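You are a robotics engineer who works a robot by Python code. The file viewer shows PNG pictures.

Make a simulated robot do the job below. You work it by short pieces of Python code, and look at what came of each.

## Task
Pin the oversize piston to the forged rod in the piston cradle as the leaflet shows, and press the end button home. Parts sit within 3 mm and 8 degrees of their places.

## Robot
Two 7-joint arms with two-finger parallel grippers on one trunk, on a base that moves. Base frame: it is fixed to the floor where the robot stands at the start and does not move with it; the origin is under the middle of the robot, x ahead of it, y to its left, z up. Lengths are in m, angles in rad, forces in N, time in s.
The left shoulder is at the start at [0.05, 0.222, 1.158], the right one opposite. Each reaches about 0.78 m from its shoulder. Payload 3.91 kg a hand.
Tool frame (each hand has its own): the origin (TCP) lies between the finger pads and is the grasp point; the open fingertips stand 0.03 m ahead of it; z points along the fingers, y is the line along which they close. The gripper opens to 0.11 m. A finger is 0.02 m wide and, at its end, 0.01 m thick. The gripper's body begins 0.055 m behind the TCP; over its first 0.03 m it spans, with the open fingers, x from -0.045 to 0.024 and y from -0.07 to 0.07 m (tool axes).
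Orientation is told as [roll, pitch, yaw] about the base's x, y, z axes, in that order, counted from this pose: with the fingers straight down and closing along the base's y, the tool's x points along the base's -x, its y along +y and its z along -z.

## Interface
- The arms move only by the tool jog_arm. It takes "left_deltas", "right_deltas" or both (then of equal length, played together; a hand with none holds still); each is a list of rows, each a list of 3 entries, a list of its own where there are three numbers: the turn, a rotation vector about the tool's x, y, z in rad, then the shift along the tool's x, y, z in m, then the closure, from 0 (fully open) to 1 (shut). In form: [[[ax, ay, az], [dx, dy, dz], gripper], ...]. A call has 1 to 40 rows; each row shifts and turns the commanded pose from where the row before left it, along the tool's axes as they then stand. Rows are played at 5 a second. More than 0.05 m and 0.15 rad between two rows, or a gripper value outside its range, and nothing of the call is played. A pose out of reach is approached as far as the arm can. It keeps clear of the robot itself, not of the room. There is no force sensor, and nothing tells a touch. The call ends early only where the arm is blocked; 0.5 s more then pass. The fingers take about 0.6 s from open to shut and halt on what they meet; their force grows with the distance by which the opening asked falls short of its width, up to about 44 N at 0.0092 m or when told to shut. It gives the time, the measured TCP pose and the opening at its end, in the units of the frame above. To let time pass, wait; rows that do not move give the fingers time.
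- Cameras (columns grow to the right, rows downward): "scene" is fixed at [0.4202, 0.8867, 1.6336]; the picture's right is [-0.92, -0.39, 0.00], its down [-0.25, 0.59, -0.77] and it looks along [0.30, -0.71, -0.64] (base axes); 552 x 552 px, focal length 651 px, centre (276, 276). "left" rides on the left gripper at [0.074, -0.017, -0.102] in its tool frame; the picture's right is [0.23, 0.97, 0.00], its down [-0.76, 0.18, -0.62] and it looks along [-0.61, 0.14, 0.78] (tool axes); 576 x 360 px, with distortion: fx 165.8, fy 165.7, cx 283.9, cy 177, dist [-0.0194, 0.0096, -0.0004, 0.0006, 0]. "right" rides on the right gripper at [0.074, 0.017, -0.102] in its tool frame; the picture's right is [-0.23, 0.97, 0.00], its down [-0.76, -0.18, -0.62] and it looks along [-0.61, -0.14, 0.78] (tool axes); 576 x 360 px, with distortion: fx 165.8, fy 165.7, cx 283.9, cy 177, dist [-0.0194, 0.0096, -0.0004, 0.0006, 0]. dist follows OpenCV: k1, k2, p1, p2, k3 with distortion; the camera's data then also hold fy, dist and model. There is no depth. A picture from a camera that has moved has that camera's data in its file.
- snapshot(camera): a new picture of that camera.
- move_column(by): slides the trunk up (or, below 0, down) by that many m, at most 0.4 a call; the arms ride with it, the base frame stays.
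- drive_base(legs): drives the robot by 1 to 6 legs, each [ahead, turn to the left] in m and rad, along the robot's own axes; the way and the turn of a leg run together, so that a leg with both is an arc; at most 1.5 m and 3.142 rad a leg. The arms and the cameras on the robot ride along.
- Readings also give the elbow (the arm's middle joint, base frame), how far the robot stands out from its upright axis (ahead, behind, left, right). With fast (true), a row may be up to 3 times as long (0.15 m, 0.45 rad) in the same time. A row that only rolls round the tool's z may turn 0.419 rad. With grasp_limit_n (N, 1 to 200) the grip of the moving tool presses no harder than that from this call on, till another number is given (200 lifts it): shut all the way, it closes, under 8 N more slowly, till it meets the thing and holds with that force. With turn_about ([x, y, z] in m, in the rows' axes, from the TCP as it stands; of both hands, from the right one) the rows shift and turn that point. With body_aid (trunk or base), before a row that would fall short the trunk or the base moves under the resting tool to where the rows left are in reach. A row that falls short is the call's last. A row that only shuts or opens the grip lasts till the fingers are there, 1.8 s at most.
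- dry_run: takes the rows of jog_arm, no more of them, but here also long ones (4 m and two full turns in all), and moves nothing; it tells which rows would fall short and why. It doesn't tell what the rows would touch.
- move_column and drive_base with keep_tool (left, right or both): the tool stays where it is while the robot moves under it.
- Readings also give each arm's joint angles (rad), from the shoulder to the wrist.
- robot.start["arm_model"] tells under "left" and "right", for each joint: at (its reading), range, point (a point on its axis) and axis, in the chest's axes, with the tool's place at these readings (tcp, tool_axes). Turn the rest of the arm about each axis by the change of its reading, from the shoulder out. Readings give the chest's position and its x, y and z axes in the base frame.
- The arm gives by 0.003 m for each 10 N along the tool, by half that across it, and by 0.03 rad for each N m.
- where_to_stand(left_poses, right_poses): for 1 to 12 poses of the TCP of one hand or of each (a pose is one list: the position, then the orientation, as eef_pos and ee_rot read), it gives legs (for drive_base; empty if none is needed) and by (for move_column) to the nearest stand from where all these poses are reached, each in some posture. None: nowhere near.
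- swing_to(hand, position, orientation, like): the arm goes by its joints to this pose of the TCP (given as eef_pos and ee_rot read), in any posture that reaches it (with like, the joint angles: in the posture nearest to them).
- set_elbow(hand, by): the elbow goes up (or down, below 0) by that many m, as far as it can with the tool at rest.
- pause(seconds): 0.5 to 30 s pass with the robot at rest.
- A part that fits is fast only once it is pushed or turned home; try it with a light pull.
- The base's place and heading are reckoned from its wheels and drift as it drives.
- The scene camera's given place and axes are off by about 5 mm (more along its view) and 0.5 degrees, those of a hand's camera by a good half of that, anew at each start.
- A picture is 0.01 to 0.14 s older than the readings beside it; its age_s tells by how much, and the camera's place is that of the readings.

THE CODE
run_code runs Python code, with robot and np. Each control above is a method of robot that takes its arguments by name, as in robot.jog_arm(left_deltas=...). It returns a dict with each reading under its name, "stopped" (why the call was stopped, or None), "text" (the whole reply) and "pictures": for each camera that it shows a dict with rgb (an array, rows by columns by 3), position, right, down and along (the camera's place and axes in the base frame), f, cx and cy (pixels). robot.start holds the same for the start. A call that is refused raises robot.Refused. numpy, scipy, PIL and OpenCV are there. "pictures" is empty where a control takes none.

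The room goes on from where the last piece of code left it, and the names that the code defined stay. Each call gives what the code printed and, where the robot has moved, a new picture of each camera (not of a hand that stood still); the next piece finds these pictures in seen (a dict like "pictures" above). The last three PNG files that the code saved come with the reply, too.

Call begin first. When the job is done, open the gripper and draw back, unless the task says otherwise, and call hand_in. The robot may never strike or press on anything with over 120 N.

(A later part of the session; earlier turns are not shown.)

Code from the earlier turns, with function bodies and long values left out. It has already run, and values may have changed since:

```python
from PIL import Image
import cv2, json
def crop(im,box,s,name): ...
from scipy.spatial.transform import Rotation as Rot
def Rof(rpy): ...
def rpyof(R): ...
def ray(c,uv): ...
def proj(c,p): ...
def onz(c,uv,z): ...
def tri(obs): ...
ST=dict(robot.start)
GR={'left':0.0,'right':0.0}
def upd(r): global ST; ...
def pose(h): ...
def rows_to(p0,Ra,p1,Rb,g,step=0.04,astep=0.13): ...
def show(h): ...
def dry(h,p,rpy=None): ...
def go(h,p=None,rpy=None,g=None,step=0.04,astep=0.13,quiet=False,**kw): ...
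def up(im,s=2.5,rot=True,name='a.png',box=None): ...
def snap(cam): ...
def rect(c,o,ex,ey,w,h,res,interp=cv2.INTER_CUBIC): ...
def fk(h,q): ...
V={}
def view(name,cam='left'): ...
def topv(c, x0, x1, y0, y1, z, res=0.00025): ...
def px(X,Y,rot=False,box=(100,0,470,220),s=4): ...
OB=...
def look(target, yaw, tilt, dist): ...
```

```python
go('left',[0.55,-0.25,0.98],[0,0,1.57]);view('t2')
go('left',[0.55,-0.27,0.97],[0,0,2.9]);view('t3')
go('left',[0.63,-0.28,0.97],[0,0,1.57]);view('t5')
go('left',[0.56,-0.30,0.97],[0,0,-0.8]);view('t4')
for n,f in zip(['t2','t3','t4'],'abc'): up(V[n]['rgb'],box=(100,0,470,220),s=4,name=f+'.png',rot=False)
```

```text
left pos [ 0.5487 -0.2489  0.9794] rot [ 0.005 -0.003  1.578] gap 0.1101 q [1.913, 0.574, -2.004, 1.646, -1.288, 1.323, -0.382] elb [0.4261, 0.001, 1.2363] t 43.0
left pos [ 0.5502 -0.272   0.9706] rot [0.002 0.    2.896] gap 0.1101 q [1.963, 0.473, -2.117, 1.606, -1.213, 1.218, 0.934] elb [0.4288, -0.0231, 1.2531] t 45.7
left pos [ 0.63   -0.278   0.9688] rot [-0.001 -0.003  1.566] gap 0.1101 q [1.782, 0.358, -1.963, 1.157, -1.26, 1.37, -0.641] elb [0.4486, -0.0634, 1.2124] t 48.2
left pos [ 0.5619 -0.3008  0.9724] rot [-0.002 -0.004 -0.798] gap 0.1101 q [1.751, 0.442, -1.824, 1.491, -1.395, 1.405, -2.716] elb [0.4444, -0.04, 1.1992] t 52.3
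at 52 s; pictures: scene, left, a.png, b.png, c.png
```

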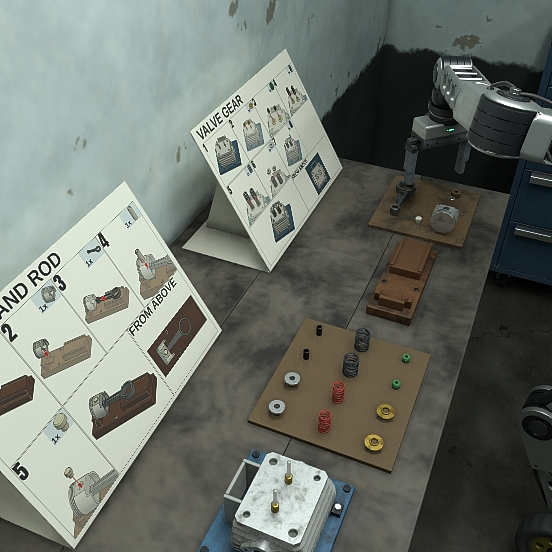

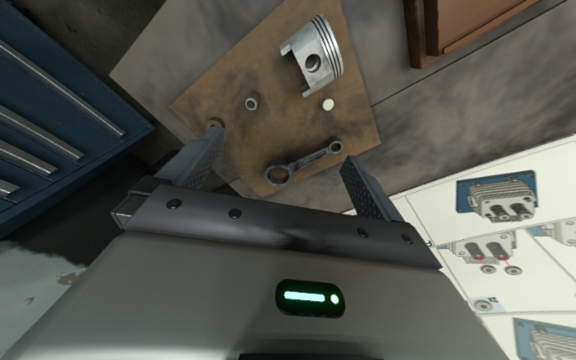

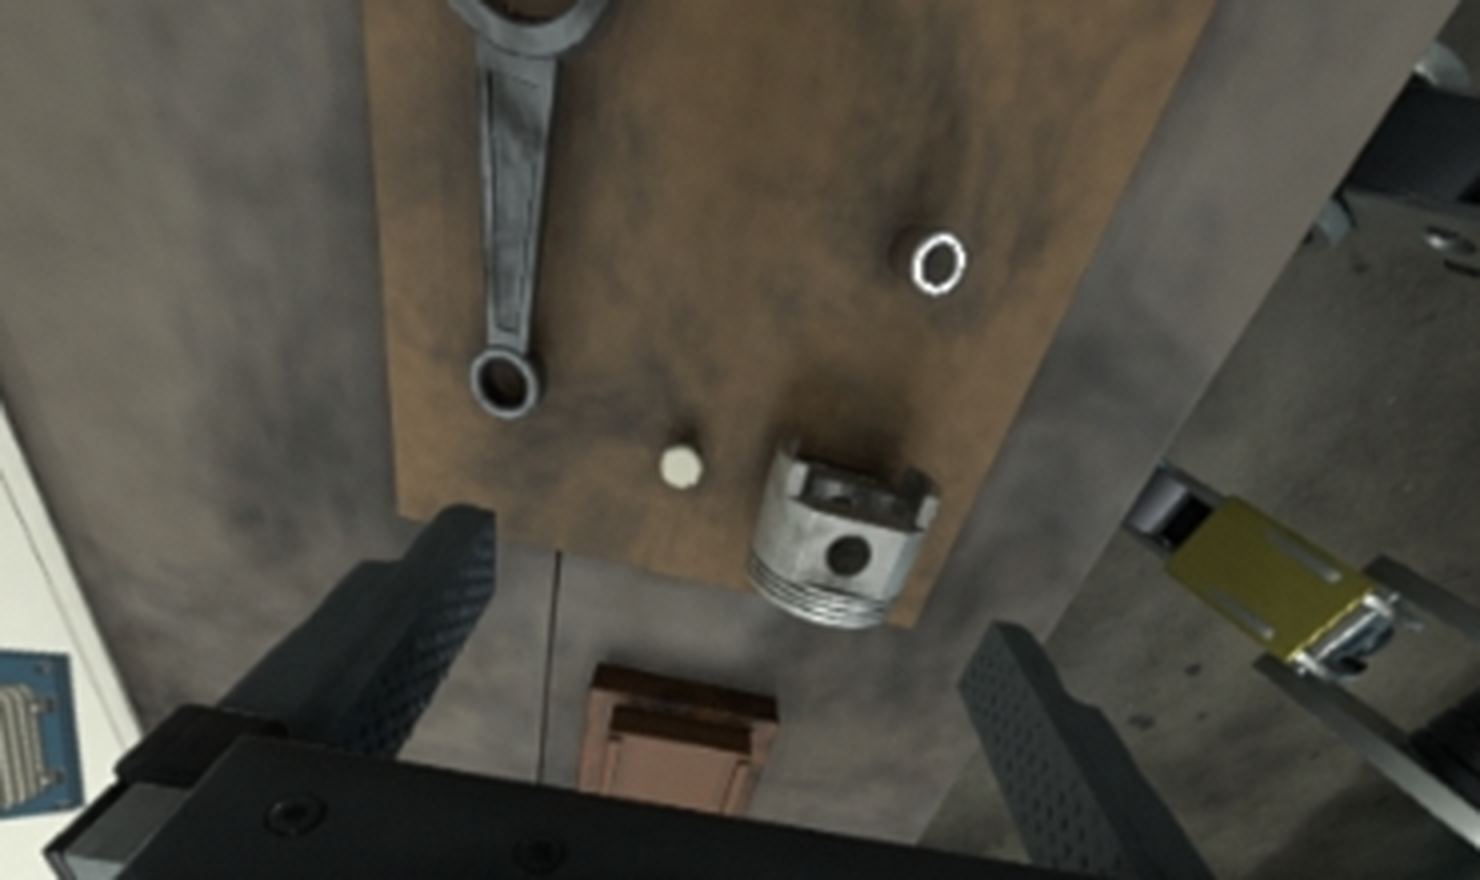

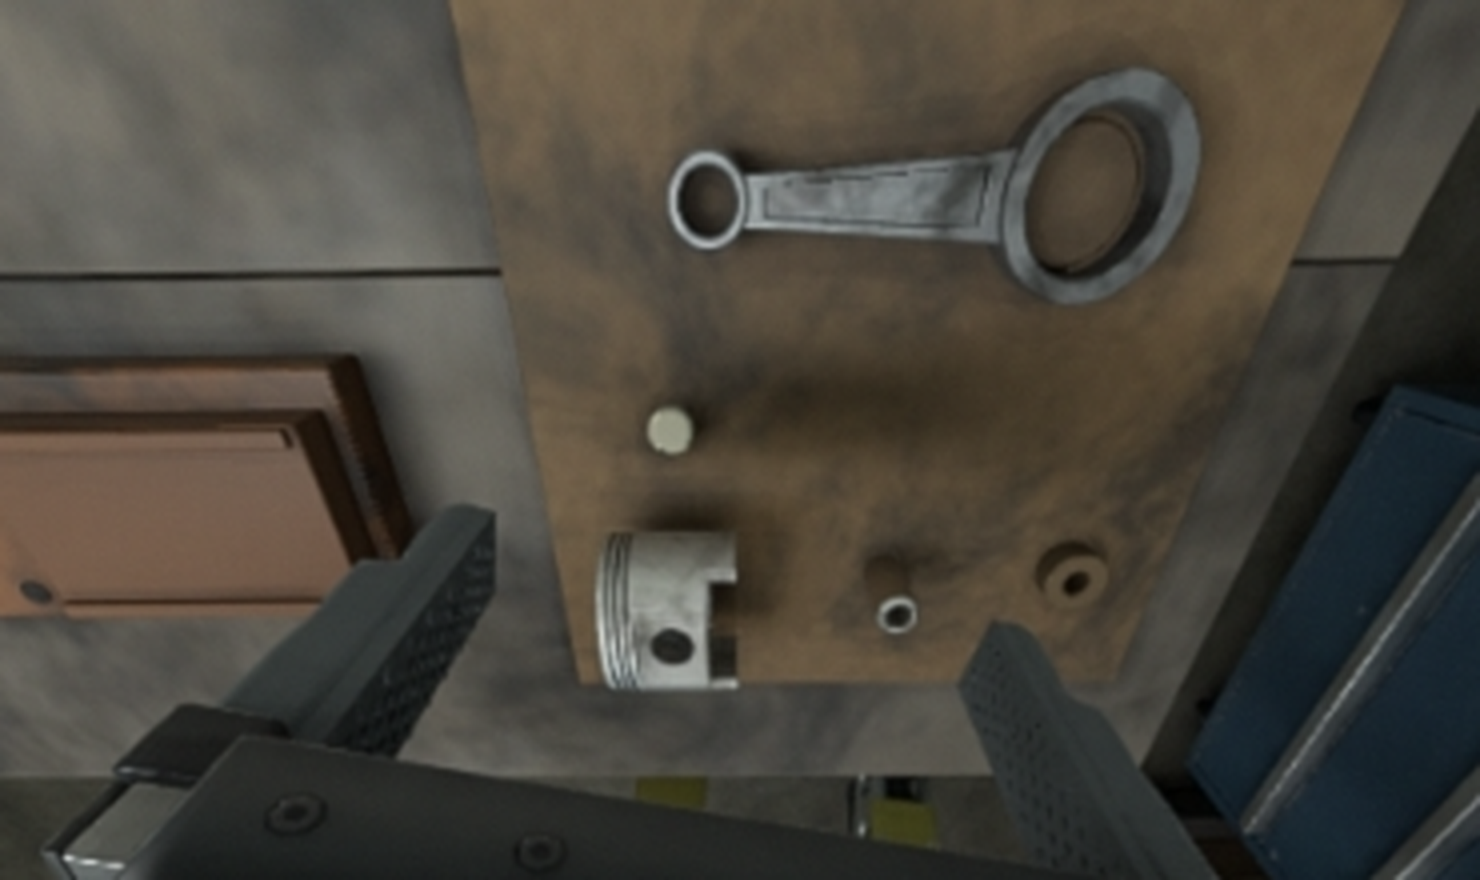

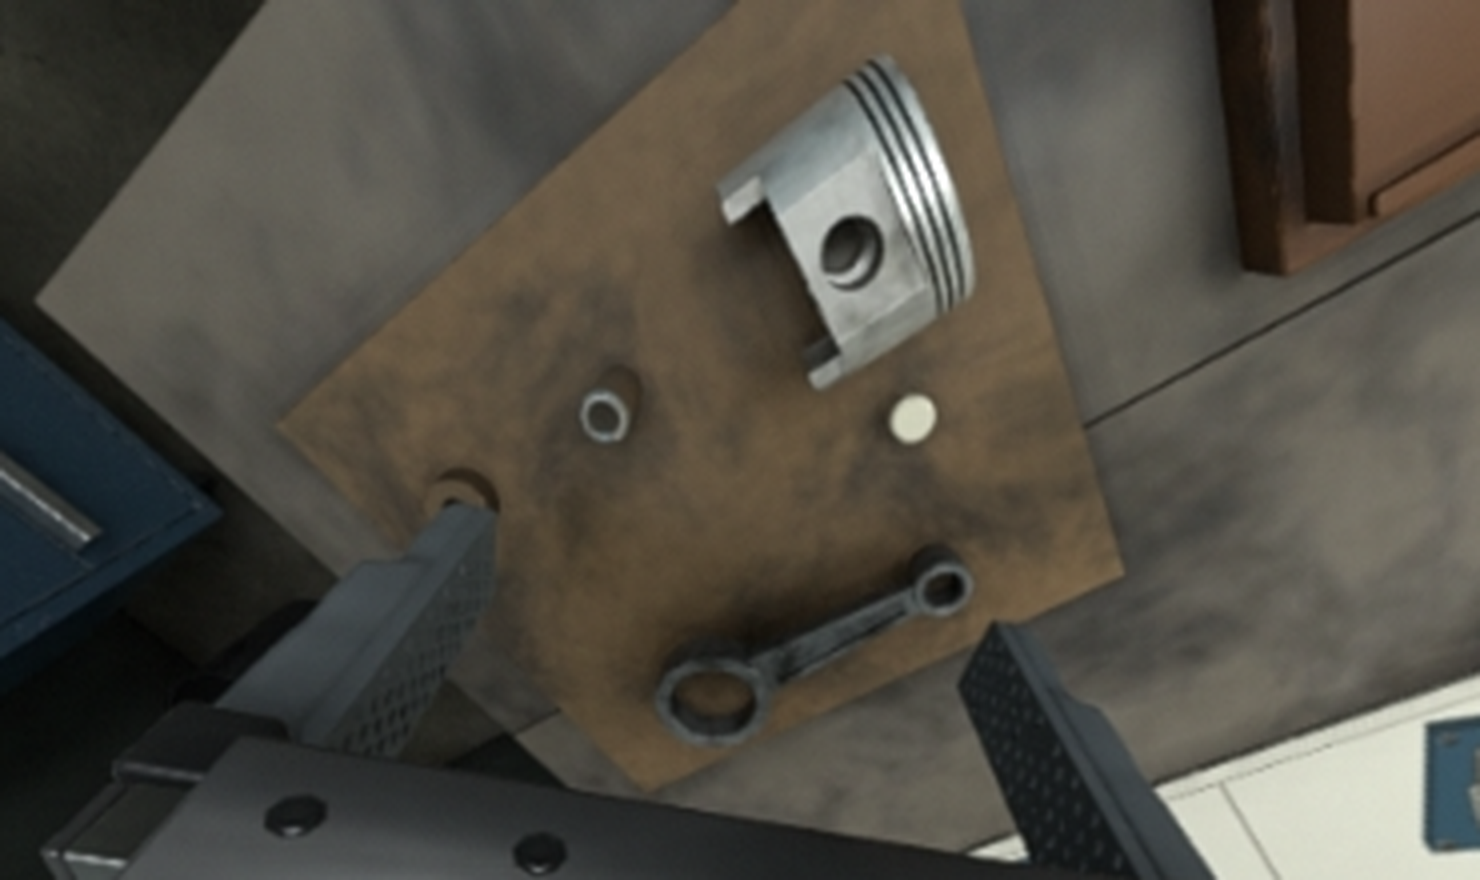

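```python
from scipy.optimize import least_squares
OB['sA'].update(c6=px(759,523),c7=px(819,747),c8=px(943,521));OB['sB'].update(c6=px(718,706),c7=px(642,714),c8=px(728,468))
OB['pin']=dict(t1=px(734,556,1),t2=px(939,263),t3=px(897,614),t4=px(604,416))
OB['btn']=dict(t1=px(614,319,1),t2=px(681,467),t3=px(670,430),t4=px(913,418),c5=px(152,683))
OB['bore']=dict(t1=px(490,416,1),t2=px(849,555),t3=px(672,647),t4=px(852,252))
OB['small']=dict(t1=px(716,208,1),t2=px(504,382),t3=px(707,200),t4=px(943,587))
OB['ring']=dict(t1=px(962,690,1),t3=px(1075,580))
OB['big']=dict(t3=px(1104,183),t4=px(712,700))
OB['TfL']=dict(t1=px(642,125,1),t2=px(399,515),t4=px(1124,574),c7=px(472,46),c1=px(1229,381,1))
OB['TnL']=dict(t1=px(316,561,1),t2=px(912,628),t3=px(581,683),c7=px(1083,238),c6=px(189,208),c3=px(1226,606))
OB['TnR']=dict(t3=px(1114,679),t4=px(277,427))
CAL={'left':np.zeros(6),'right':np.zeros(6)}
def corr(c,k=None,dv=None):
    k=CAL[c['cam']] if k is None else k
    A=np.array([c['right'],c['down'],c['along']]).T
    U,_,Vt=np.linalg.svd(A);A=U@Vt
    p=np.array(c['position'])+A@k[:3];A=A@Rot.from_rotvec(k[3:6]).as_matrix()
    if dv is not None:
        t=c['tcp'][0];dR=Rot.from_rotvec(dv[3:]).as_matrix();p=t+dR@(p-t)+dv[:3];A=dR@A
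    d=dict(c);d.update(position=p,right=A[:,0],down=A[:,1],along=A[:,2]);return d
def BA(OB,cams=('left',),sp=0.0004,sr=0.0015):
    names=list(OB);vs=sorted({v for o in OB.values() for v in o})
    x0=np.concatenate([np.concatenate([CAL[h] for h in cams])]+[tri([(V[n],uv) for n,uv in OB[k].items()])[0] for k in names]+[np.zeros(6*len(vs))])
    nc=6*len(cams)
    def f(x):
        K={h:x[6*i:6*i+6] for i,h in enumerate(cams)};X=x[nc:nc+3*len(names)].reshape(-1,3);D=x[nc+3*len(names):].reshape(-1,6)
        C={v:corr(V[v],K[V[v]['cam']],D[i]) for i,v in enumerate(vs)}
        res=[(proj(C[v],X[i])-uv)/0.3 for i,k in enumerate(names) for v,uv in OB[k].items()]
        return np.concatenate(res+[(D/np.array([sp]*3+[sr]*3)).ravel(),x[:nc]/np.tile([.003]*3+[.006]*3,len(cams))])
    s=least_squares(f,x0,x_scale=1e-3,loss='soft_l1');x=s.x
    sd=np.sqrt(np.diag(np.linalg.inv(s.jac.T@s.jac)))
    for i,h in enumerate(cams): CAL[h]=x[6*i:6*i+6];print(h,CAL[h],sd[6*i:6*i+6])
    X=dict(zip(names,x[nc:nc+3*len(names)].reshape(-1,3)));D=dict(zip(vs,x[nc+3*len(names):].reshape(-1,6)))
    for k in names: print(k,X[k],np.round(np.concatenate([proj(corr(V[v],None,D[v]),X[k])-uv for v,uv in OB[k].items()]),1))
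    for v in vs: print(v,np.round(D[v]*1000,1))
    return X,D
X,D=BA(OB)
```

```text
left [-0.0013  0.0006  0.     -0.0007 -0.0042 -0.0061] [0.0004 0.0009 0.0008 0.0033 0.002  0.0019]
sA [ 0.5195 -0.0239  0.8702] [-0.1 -0.   0.1  0.   0.1  0.   0.1  0.   0.1  0.1  0.1  0.1 -0.1 -0.1]
sB [ 0.5794 -0.0242  0.8705] [-0.1  0.2  0.2 -0.2 -0.2 -0.1 -0.1  0.   0.2 -0.   0.5  0.  -0.1 -0. ]
pin [ 0.5176 -0.3198  0.8891] [ 0.2 -0.1 -0.2 -0.2  0.1  0.2  0.1  0. ]
btn [ 0.5691 -0.2495  0.8686] [ 0.   0.1  0.1 -0.1 -0.   0.2  0.   0.1  0.1 -0. ]
bore [ 0.5178 -0.2494  0.9069] [ 0.  -0.1  0.   0.1 -0.  -0.  -0.   0.1]
small [ 0.6236 -0.2629  0.8732] [-0.  -0.2 -0.   0.1 -0.  -0.  -0.1  0.1]
ring [ 0.5176 -0.385   0.8668] [-0.1  0.  -0.1  0. ]
big [ 0.6255 -0.3591  0.8684] [-0.2 -0.  -0.3  0.2]
TfL [ 0.6635 -0.2051  0.8561] [-0.1  0.4  0.  -0.1  0.  -0.3 -0.   0.  -0.1 -0. ]
TnL [ 0.4686 -0.2048  0.8565] [ 0.5  0.1  0.1 -0.2  0.1 -0.3 -0.5  0.  -0.2 -0.1 -0.1  0.1]
TnR [ 0.4676 -0.4203  0.8566] [ 0.2  0.1  0.1 -0.1]
c1 [ 0.4 -0.3  0.1 -0.5 -0.5 -0.1]
c2 [-0.3 -0.6 -0.1 -0.4  0.4 -0.1]
c3 [-0.   0.8  0.   0.6  0.  -0.2]
c5 [ 0.2  0.1 -0.1  0.5 -0.2  0.3]
c6 [-0.2 -0.1  0.5 -1.1  0.7 -0.1]
c7 [-0.2  0.2 -0.2  1.1 -0.1  0.7]
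c8 [ 0.4 -0.  -0.1 -0.  -0.3  0.1]
t1 [-0.6  0.6  0.5  1.2  0.5 -0.7]
t2 [ 0.2 -0.7 -0.2 -0.7 -0.3  0.6]
t3 [-0.3  0.1 -0.  -0.2  0.4  0.3]
t4 [ 0.4 -0.1 -0.  -0.  -0.4 -0.3]
at 52 s; pictures: none, as the robot has not moved
```

```python
from PIL import ImageDraw
def C(n): return corr(V[n],None,D.get(n))
def gridv(c,x0,x1,y0,y1,z,res=0.0001,g=0.01,gain=1.0,label=None):
    im=topv(c,x0,x1,y0,y1,z,res)
    im=np.clip(255*(im/255.)**(1/gain),0,255).astype(np.uint8)
    I=Image.fromarray(im);d=ImageDraw.Draw(I,'RGBA')
    for x in np.arange(np.ceil(x0/g-1e-6)*g,x1,g):
        r=(x1-x)/res;d.line([(0,r),(I.width,r)],fill=(0,255,255,70));d.text((2,r-11),'%.0f'%(x*1000),fill=(255,255,0))
    for y in np.arange(np.ceil(y0/g-1e-6)*g,y1,g):
        r=(y1-y)/res;d.line([(r,0),(r,I.height)],fill=(0,255,255,70));d.text((r+2,2),'%.0f'%(y*1000),fill=(255,255,0))
    if label:d.text((I.width/2,I.height-14),label,fill=(255,255,255))
    return I
def tile(ims,name,nc=2):
    w=max(i.width for i in ims);h=max(i.height for i in ims);nr=(len(ims)+nc-1)//nc
    T=Image.new('RGB',(w*nc,h*nr))
    for k,i in enumerate(ims):T.paste(i,(w*(k%nc),h*(k//nc)))
    T.save(name)
tile([gridv(C(n),0.483,0.553,-0.28,-0.215,0.9069,label=n) for n in ['t1','t2','t3','t4']],'a.png')
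tile([gridv(C(n),0.595,0.655,-0.39,-0.245,0.8732,label=n) for n in ['t3','t5']],'b.png',1)
tile([gridv(C(n),0.505,0.595,-0.035,0.055,0.872,res=0.00013,label=n,gain=1.3) for n in ['c3','c5','c6','c8']],'c.png')
```

```text
at 52 s; pictures: a.png, b.png, c.png
```

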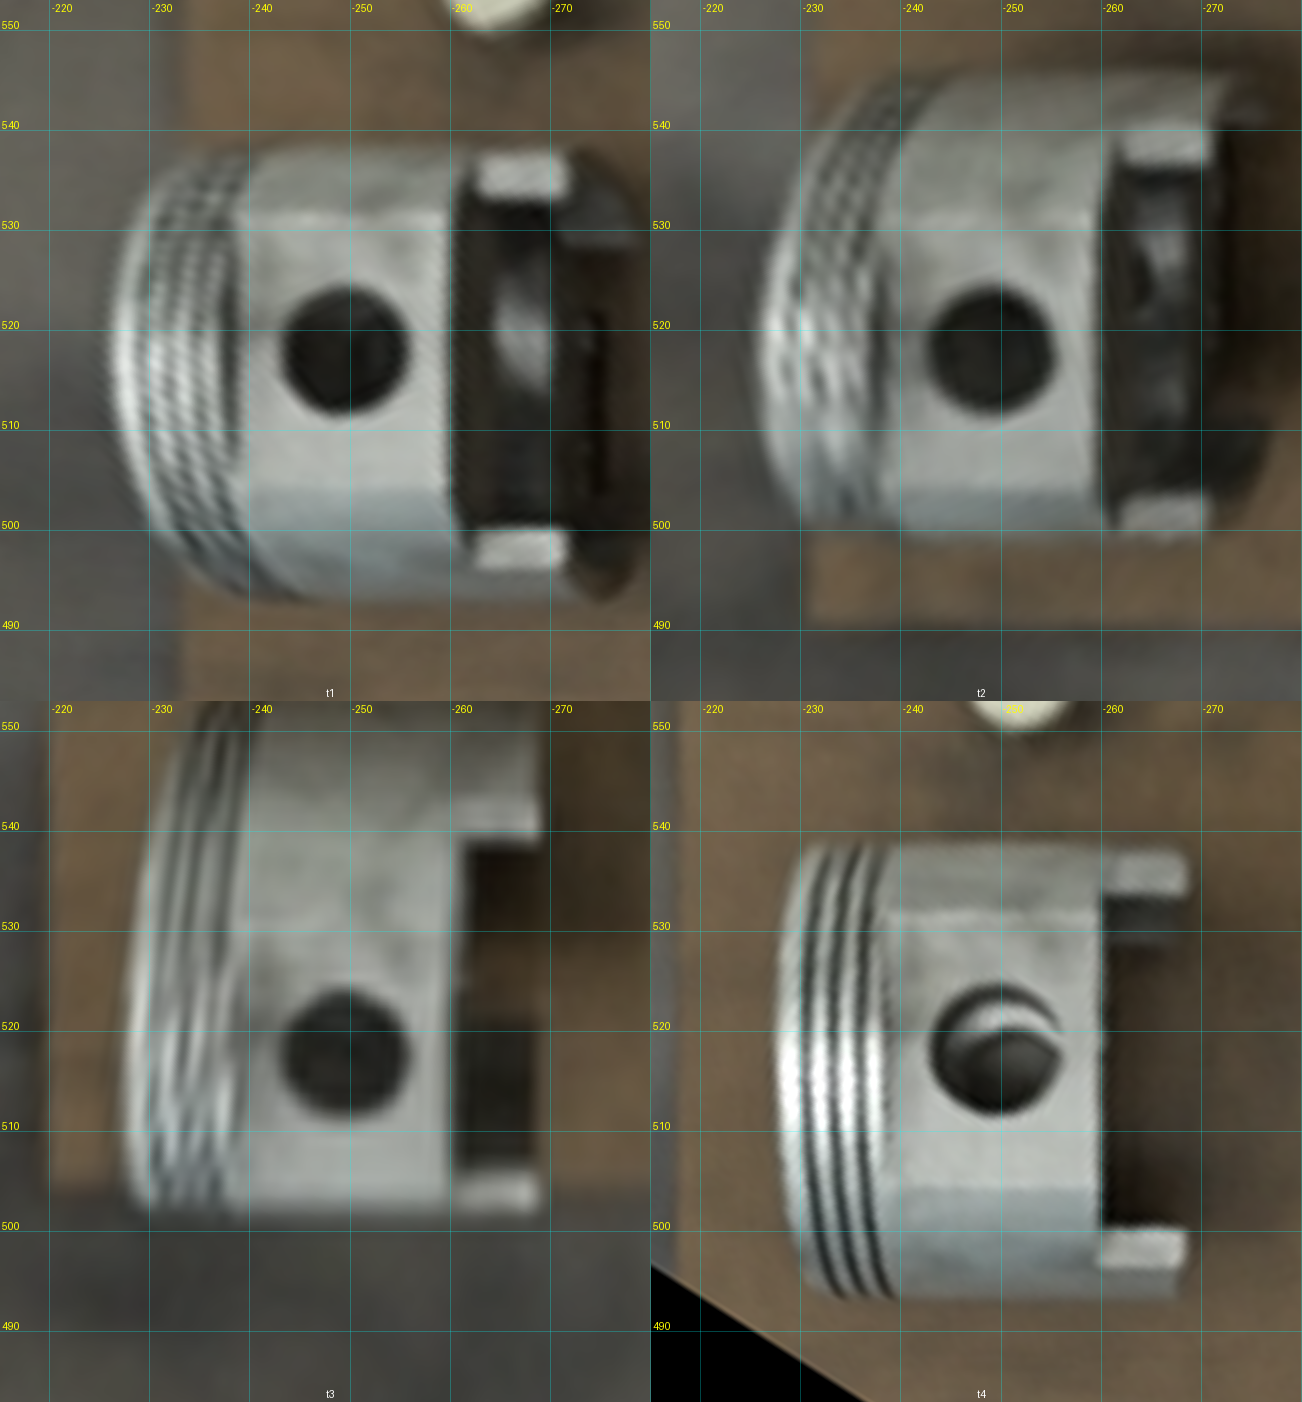

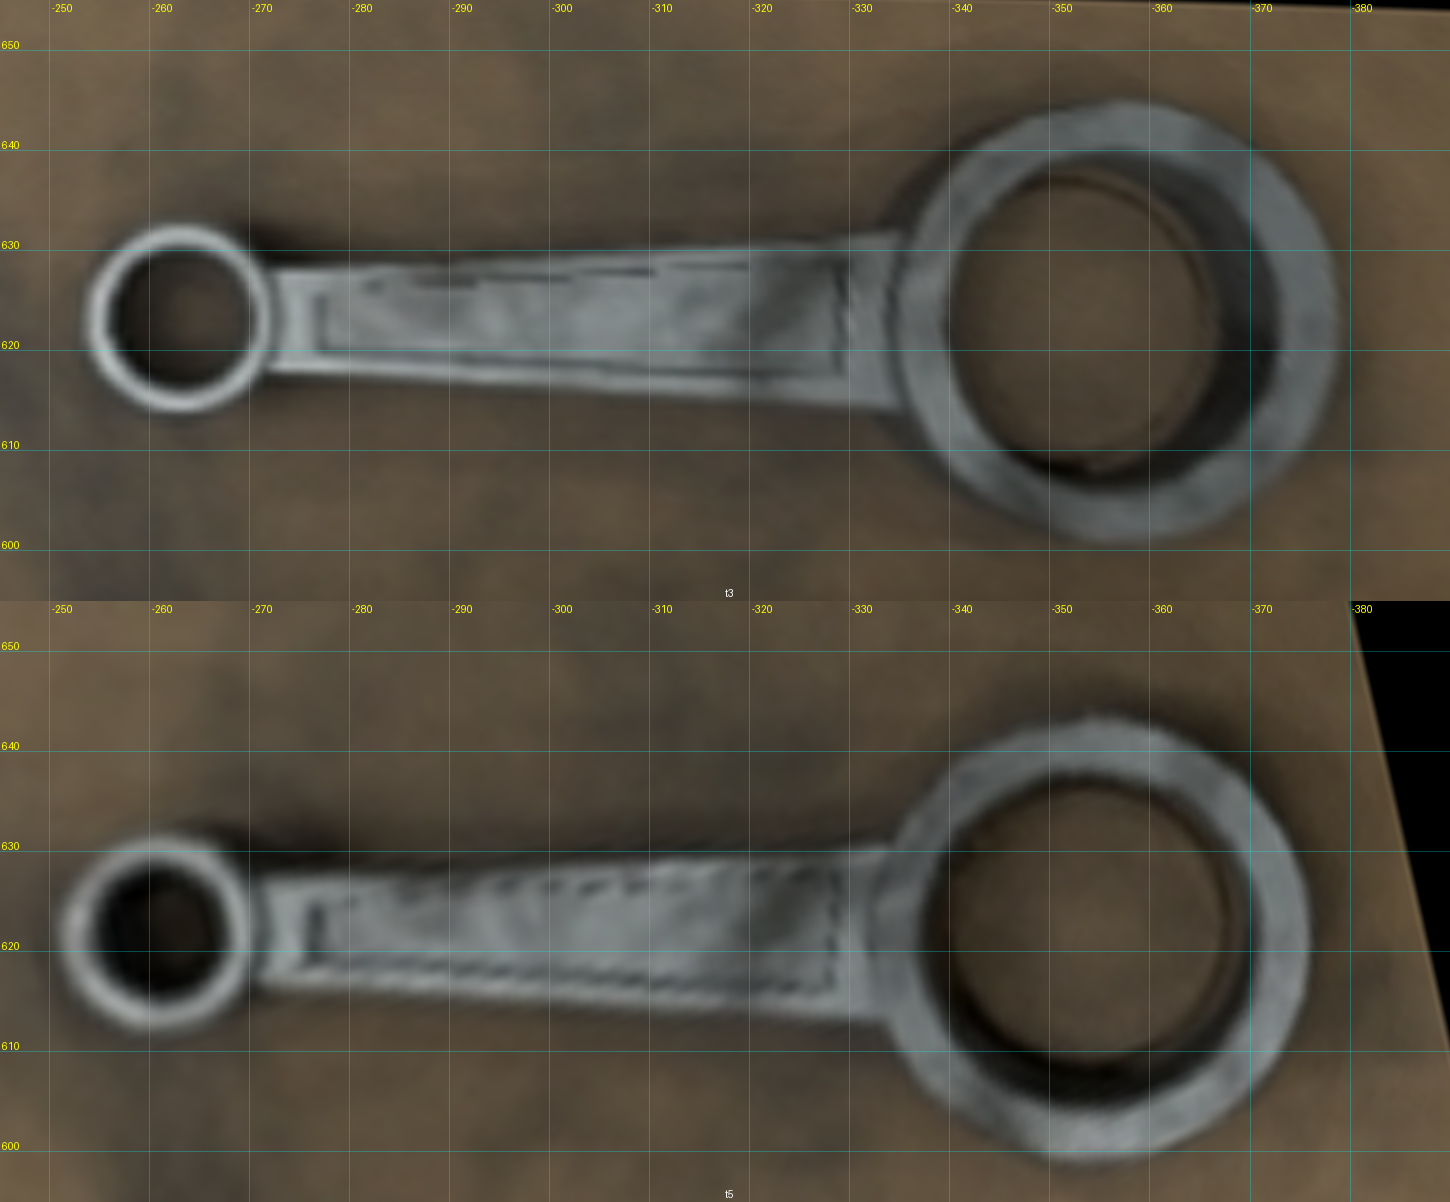

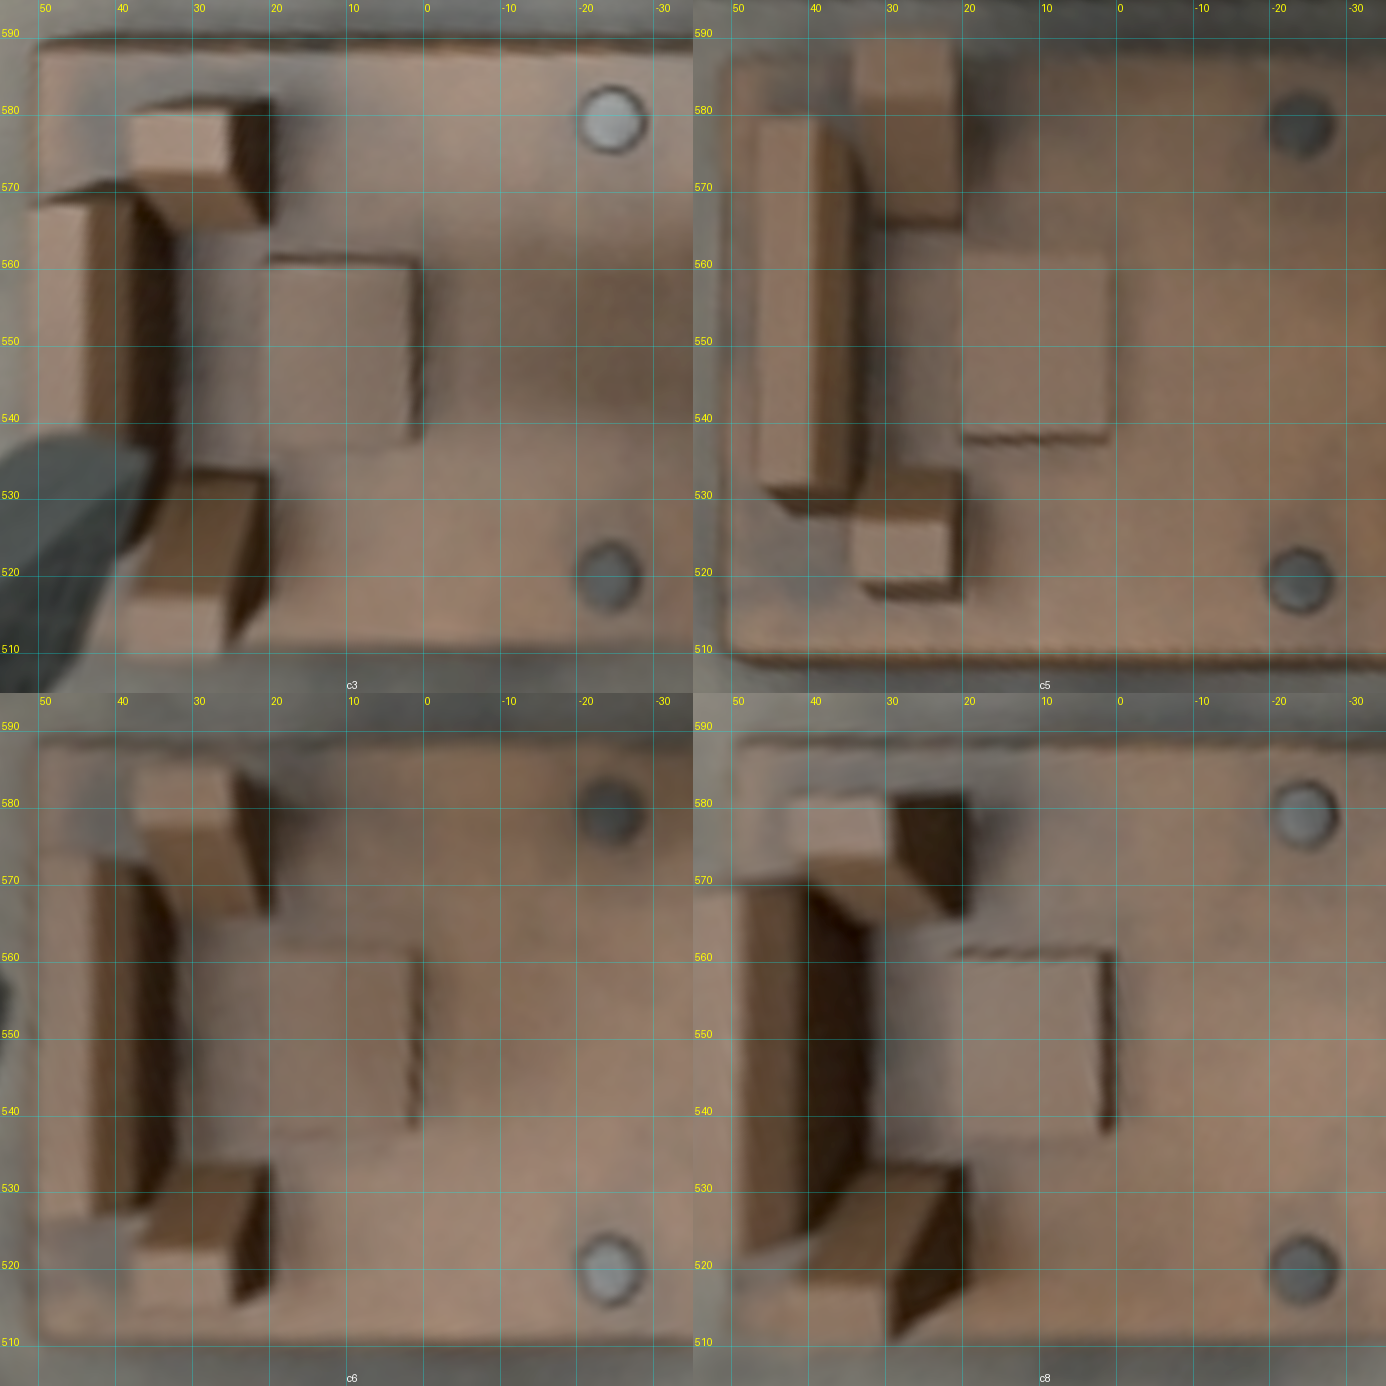

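```python
def T(**o):
    p,e=tri([(C(n),uv) for n,uv in o.items()]);print(p,np.concatenate(e));return p
print('pad corners');T(c1=px(566,381,1),c2=px(727,574),c3=px(583,410),c5=px(814,490),c8=px(770,574))
T(c1=px(524,447,1),c2=px(797,588),c3=px(601,492),c5=px(799,407),c8=px(846,592))
print('rail end');T(c1=px(1066,522,1),c3=px(1206,274),c7=px(731,291));T(c1=px(1031,801,1),c3=px(1142,524),c5=px(263,515),c6=px(318,418),c7=px(928,344))
tile([gridv(C(n),0.51,0.59,-0.17,-0.035,0.886,res=0.0002,label=n,gain=1.3) for n in ['c1','c3','c4','c6','c7','c8']],'a.png')
go('left',[0.63,-0.28,0.97],[0,0,1.57]);view('t6');upd(robot.pause(seconds=1.5));view('t7');print(V['t6']['tcp'][0],V['t7']['tcp'][0],ST['chest position'],ST['robot x, y, heading'])
tile([gridv(C(n),0.595,0.655,-0.39,-0.245,0.8732,label=n,res=0.00012) for n in ['t6','t7']],'b.png',1)
```

```text
pad corners
[0.5612 0.0015 0.8731] [-0.2 -0.   0.3 -0.1  0.  -0.2  0.3  0.1  0.1  0.2]
[0.5382 0.0019 0.8722] [ 0.1 -0.3  0.1  0.3  0.2 -0.4  0.3  0.3  0.2 -0. ]
rail end
[ 0.5783 -0.1444  0.8948] [ 0.3 -0.1  0.4  0.2 -0.4 -0.1]
[ 0.5213 -0.1464  0.8909] [ 0.2 -0.  -0.7 -1.  -1.   0.5 -0.  -0.7  0.1  0.1]
left pos [ 0.6277 -0.2797  0.9692] rot [ 0.    -0.002  1.574] gap 0.1101 q [1.784, 0.358, -1.96, 1.162, -1.258, 1.374, -0.627] elb [0.4474, -0.061, 1.2098] t 56.5
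[ 0.6277 -0.2797  0.9692] [ 0.6277 -0.2797  0.9693] [0.0586, -0.2967, 1.1579] [0.0574, -0.298, -0.212]
at 58 s; pictures: scene, left, a.png, b.png
```

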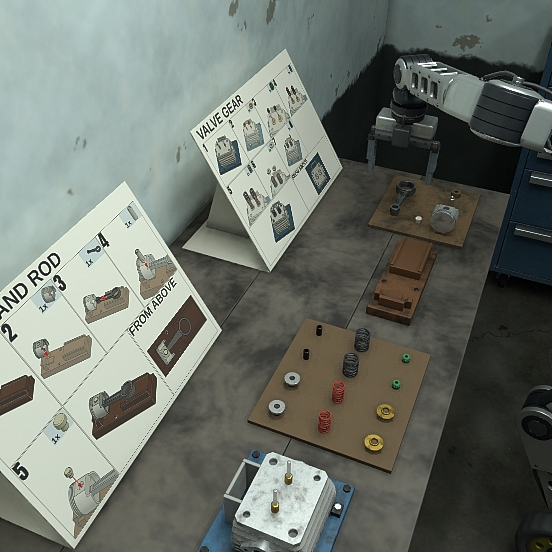

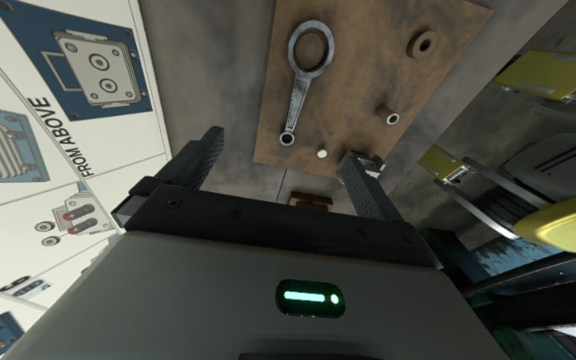

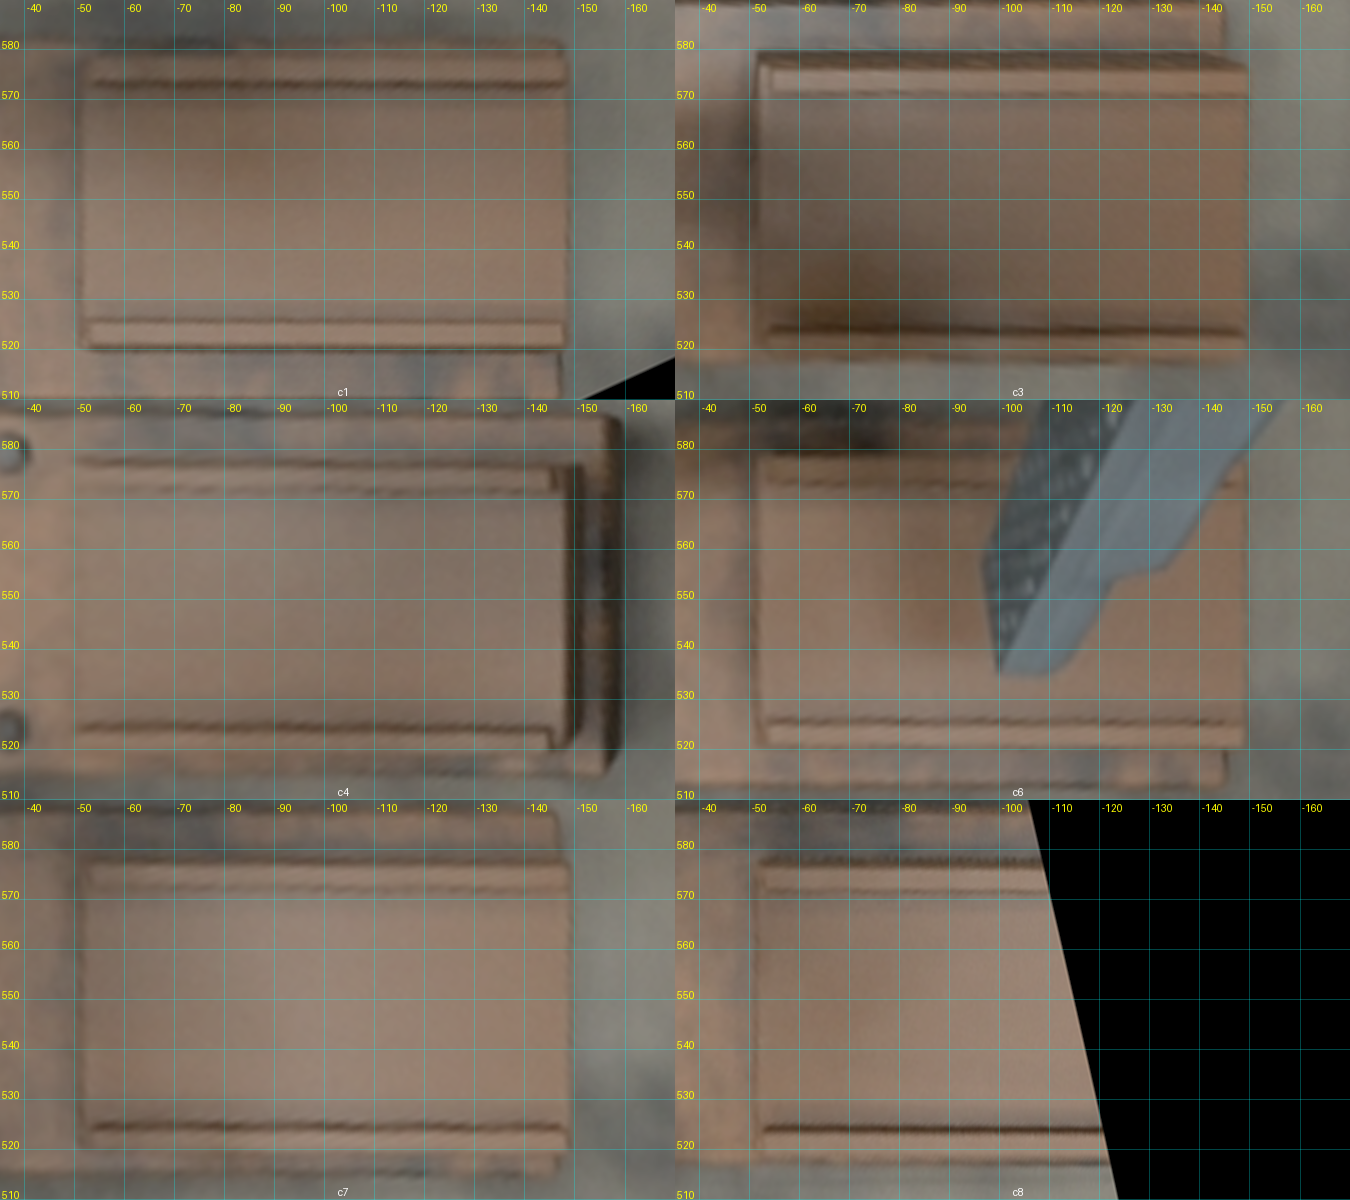

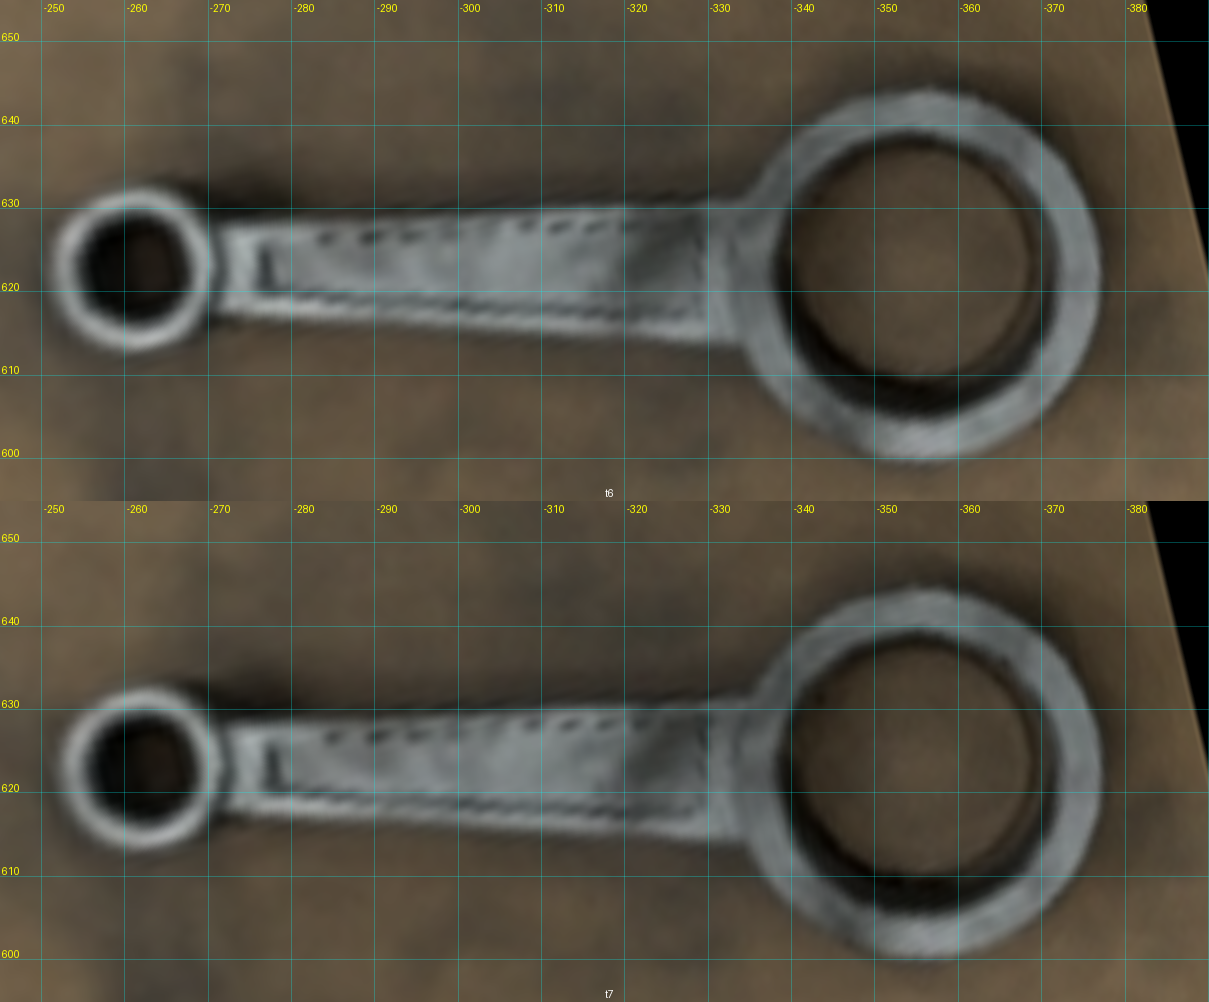

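```python
def wait(s=0.6): return upd(robot.pause(seconds=s))
def view(name,cam='left',w=0.7):
    if w: wait(w)
    c=snap(cam);c['tcp']=pose(cam);c['gap']=ST[cam+'_finger_gap'];c['cam']=cam;V[name]=c;D.pop(name,None);return c
def goc(h,p,rpy=None,g=None,tol=0.0004,atol=0.003,n=3,**kw):
    Rb=pose(h)[1] if rpy is None else (Rof(rpy) if np.ndim(rpy)==1 else rpy)
    for i in range(n):
        r=go(h,p,Rb,g,quiet=True,**kw)
        if r['stopped']:break
        wait(0.5);p1,R1=pose(h)
        if np.linalg.norm(p1-p)<tol and Rot.from_matrix(R1.T@Rb).magnitude()<atol:break
    print('iters',i+1,end=' ');show(h)
Y90=np.pi/2-0.005
goc('left',[0.5178,-0.2524,0.965],[0,0,Y90],g=0.3);view('p1')
goc('left',[0.5178,-0.2524,0.945],[0,0,Y90],g=0.3);view('p2')
tile([gridv(C(n),0.473,0.563,-0.285,-0.215,0.9069,label=n) for n in ['p1','p2']],'a.png')
```

```text
iters 3 left pos [ 0.5163 -0.2507  0.9661] rot [-0.002  0.005  1.562] gap 0.0769 q [1.908, 0.607, -2.016, 1.796, -1.349, 1.269, -0.279] elb [0.4211, 0.0112, 1.2339] t 61.5
iters 3 left pos [ 0.5172 -0.2514  0.945 ] rot [ 0.001 -0.001  1.562] gap 0.0769 q [1.868, 0.593, -2.033, 1.782, -1.381, 1.243, -0.272] elb [0.4308, 0.0052, 1.223] t 65.2
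at 66 s; pictures: scene, left, a.png
```

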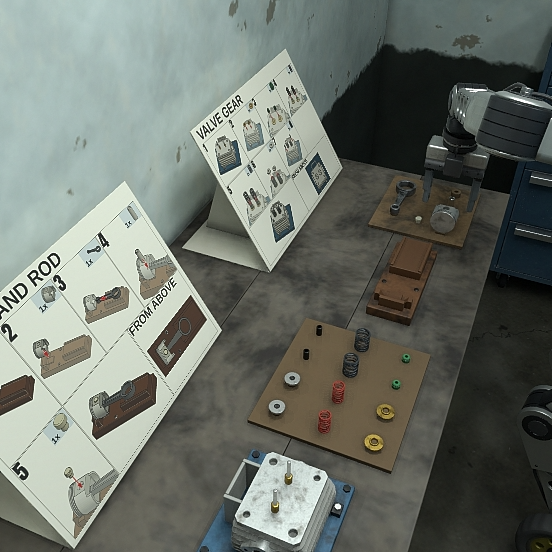

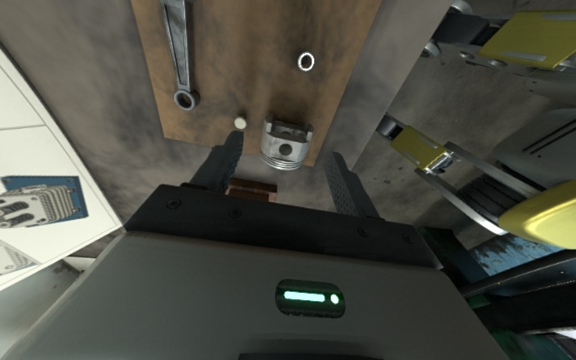

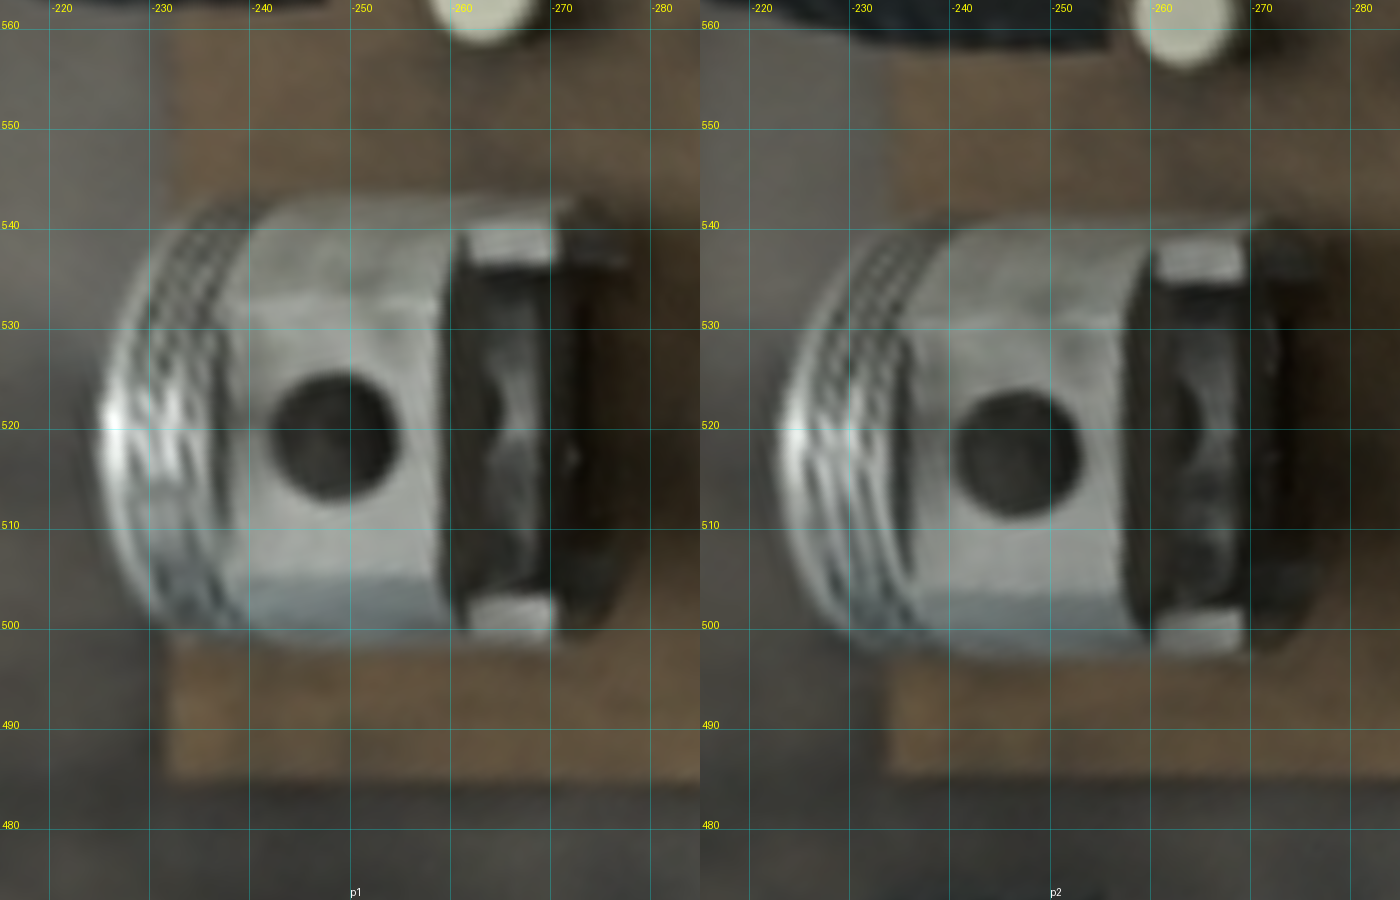

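```python
def jog(h,d=(0,0,0),rv=(0,0,0),n=1,R=None,**kw):
    # d, rv in base axes; relative to the commanded pose
    R=pose(h)[1] if R is None else R
    rows=[];rvt=R.T@np.array(rv,float)/n;dR=Rot.from_rotvec(rvt).as_matrix()
    for i in range(n):
        rows.append([rvt.tolist(),(R.T@np.array(d,float)/n).tolist(),float(GR[h])]);R=R@dR
    return upd(robot.jog_arm(**{h+'_deltas':rows},**kw))
def blob(c,uv,r=9,dark=True,it=3):
    g=cv2.cvtColor(c['rgb'],cv2.COLOR_RGB2GRAY).astype(np.float32);uv=np.array(uv,float)
    for _ in range(it):
        pa=cv2.getRectSubPix(g,(2*r+1,2*r+1),tuple(uv));pa=cv2.resize(pa,None,fx=5,fy=5,interpolation=cv2.INTER_CUBIC)
        if dark:pa=-pa
        m=pa.shape[0]//2;hi=pa[m-7:m+8,m-7:m+8].mean();lo=np.percentile(pa,25)
        n,L=cv2.connectedComponents((pa>(hi+lo)/2).astype(np.uint8));ys,xs=np.nonzero(L==L[m,m]);uv=uv+[(xs.mean()-m)/5,(ys.mean()-m)/5]
    return uv
def rep(tag):
    c=corr(view('tmp'));b=blob(c,proj(c,X['bore']+[0,.002,0]));w=blob(c,proj(c,X['btn']),dark=False)
    print(tag,np.array(ST['left_eef_pos'])*1000,ST['left_ee_rot'],'px',np.round(b,2),np.round(w,2),np.round(onz(c,b,0.9069)[:2]*1000,1),np.round(onz(c,w,0.8686)[:2]*1000,1),ST['chest position'])
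rep('rest');rep('rest')
for i in range(2): jog('left');rep('zero')
for i in range(3): jog('left',[0.001,0,0]);rep('+x')
for i in range(3): jog('left',[-0.001,0,0]);rep('-x')
for i in range(3): jog('left',[0,-0.001,0]);rep('-y')
for i in range(3): jog('left',[0,0.001,0]);rep('+y')
```

```text
rest [ 517.2 -251.5  945. ] [0.001, -0.001, 1.562] px [284.96 149.27] [239.76 123.21] [ 517.7 -246.8] [ 568.8 -246.5] [0.0591, -0.2967, 1.158]
rest [ 517.2 -251.5  945. ] [0.001, -0.001, 1.562] px [284.97 149.26] [239.77 123.14] [ 517.8 -246.8] [ 568.9 -246.5] [0.0591, -0.2967, 1.158]
zero [ 517.2 -251.5  945. ] [0.001, -0.001, 1.562] px [284.98 149.25] [239.78 123.14] [ 517.8 -246.8] [ 568.9 -246.5] [0.0591, -0.2967, 1.158]
zero [ 517.2 -251.5  945. ] [0.001, -0.001, 1.562] px [284.97 149.26] [239.76 123.19] [ 517.8 -246.8] [ 568.9 -246.5] [0.0591, -0.2967, 1.158]
+x [ 517.2 -251.5  945. ] [0.001, -0.001, 1.562] px [284.98 149.25] [239.72 123.07] [ 517.8 -246.8] [ 568.9 -246.6] [0.0591, -0.2967, 1.158]
+x [ 517.8 -251.   945.4] [0.001, -0.001, 1.562] px [285.95 151.09] [241.1 122.9] [ 518.6 -246.3] [ 569.4 -248.4] [0.0591, -0.2967, 1.158]
+x [ 520.5 -252.7  944.9] [0.001, -0.001, 1.562] px [287.1  151.25] [242.27 123.62] [ 517.  -245.5] [ 568.3 -247.1] [0.0591, -0.2967, 1.158]
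-x [ 519.9 -250.8  946.3] [0.001, -0.001, 1.562] px [286.86 149.81] [241.44 123.74] [ 518.2 -249. ] [ 569.3 -248.6] [0.0591, -0.2967, 1.158]
-x [ 518.9 -251.7  945.4] [0.001, -0.001, 1.562] px [285.65 149.2 ] [240.37 123.06] [ 518.  -249.2] [ 569.3 -249. ] [0.0591, -0.2967, 1.158]
-x [ 516.4 -252.   945.2] [0.001, -0.001, 1.562] px [284.61 149.33] [239.49 123.25] [ 518.  -247.9] [ 569.2 -247.7] [0.0591, -0.2967, 1.158]
-y [ 516.4 -252.   945.2] [0.001, -0.001, 1.562] px [284.61 149.32] [239.49 123.23] [ 518.1 -247.9] [ 569.2 -247.6] [0.0591, -0.2967, 1.158]
-y [ 517.2 -252.6  944.6] [0.001, -0.001, 1.562] px [283.37 151.73] [239.17 124.66] [ 518.9 -248.4] [ 569.5 -249.3] [0.0591, -0.2967, 1.158]
-y [ 516.6 -254.4  945.4] [0.001, -0.001, 1.562] px [284.15 151.71] [239.38 125.45] [ 518.8 -248.8] [ 569.9 -248.6] [0.0591, -0.2967, 1.158]
+y [ 517.3 -253.4  944.9] [0.001, -0.001, 1.562] px [283.4  151.68] [239.17 124.64] [ 518.4 -246.6] [ 569.6 -247.6] [0.0591, -0.2967, 1.158]
+y [ 518.5 -252.4  946.2] [0.001, -0.001, 1.562] px [284.88 149.63] [239.75 123.5 ] [ 518.4 -248.4] [ 569.8 -248.2] [0.0591, -0.2967, 1.158]
+y [ 517.4 -250.2  944.1] [0.001, -0.001, 1.562] px [284.67 148.79] [239.43 122.61] [ 518.2 -247.8] [ 569.8 -247.7] [0.0591, -0.2967, 1.158]
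at 83 s; pictures: scene
```

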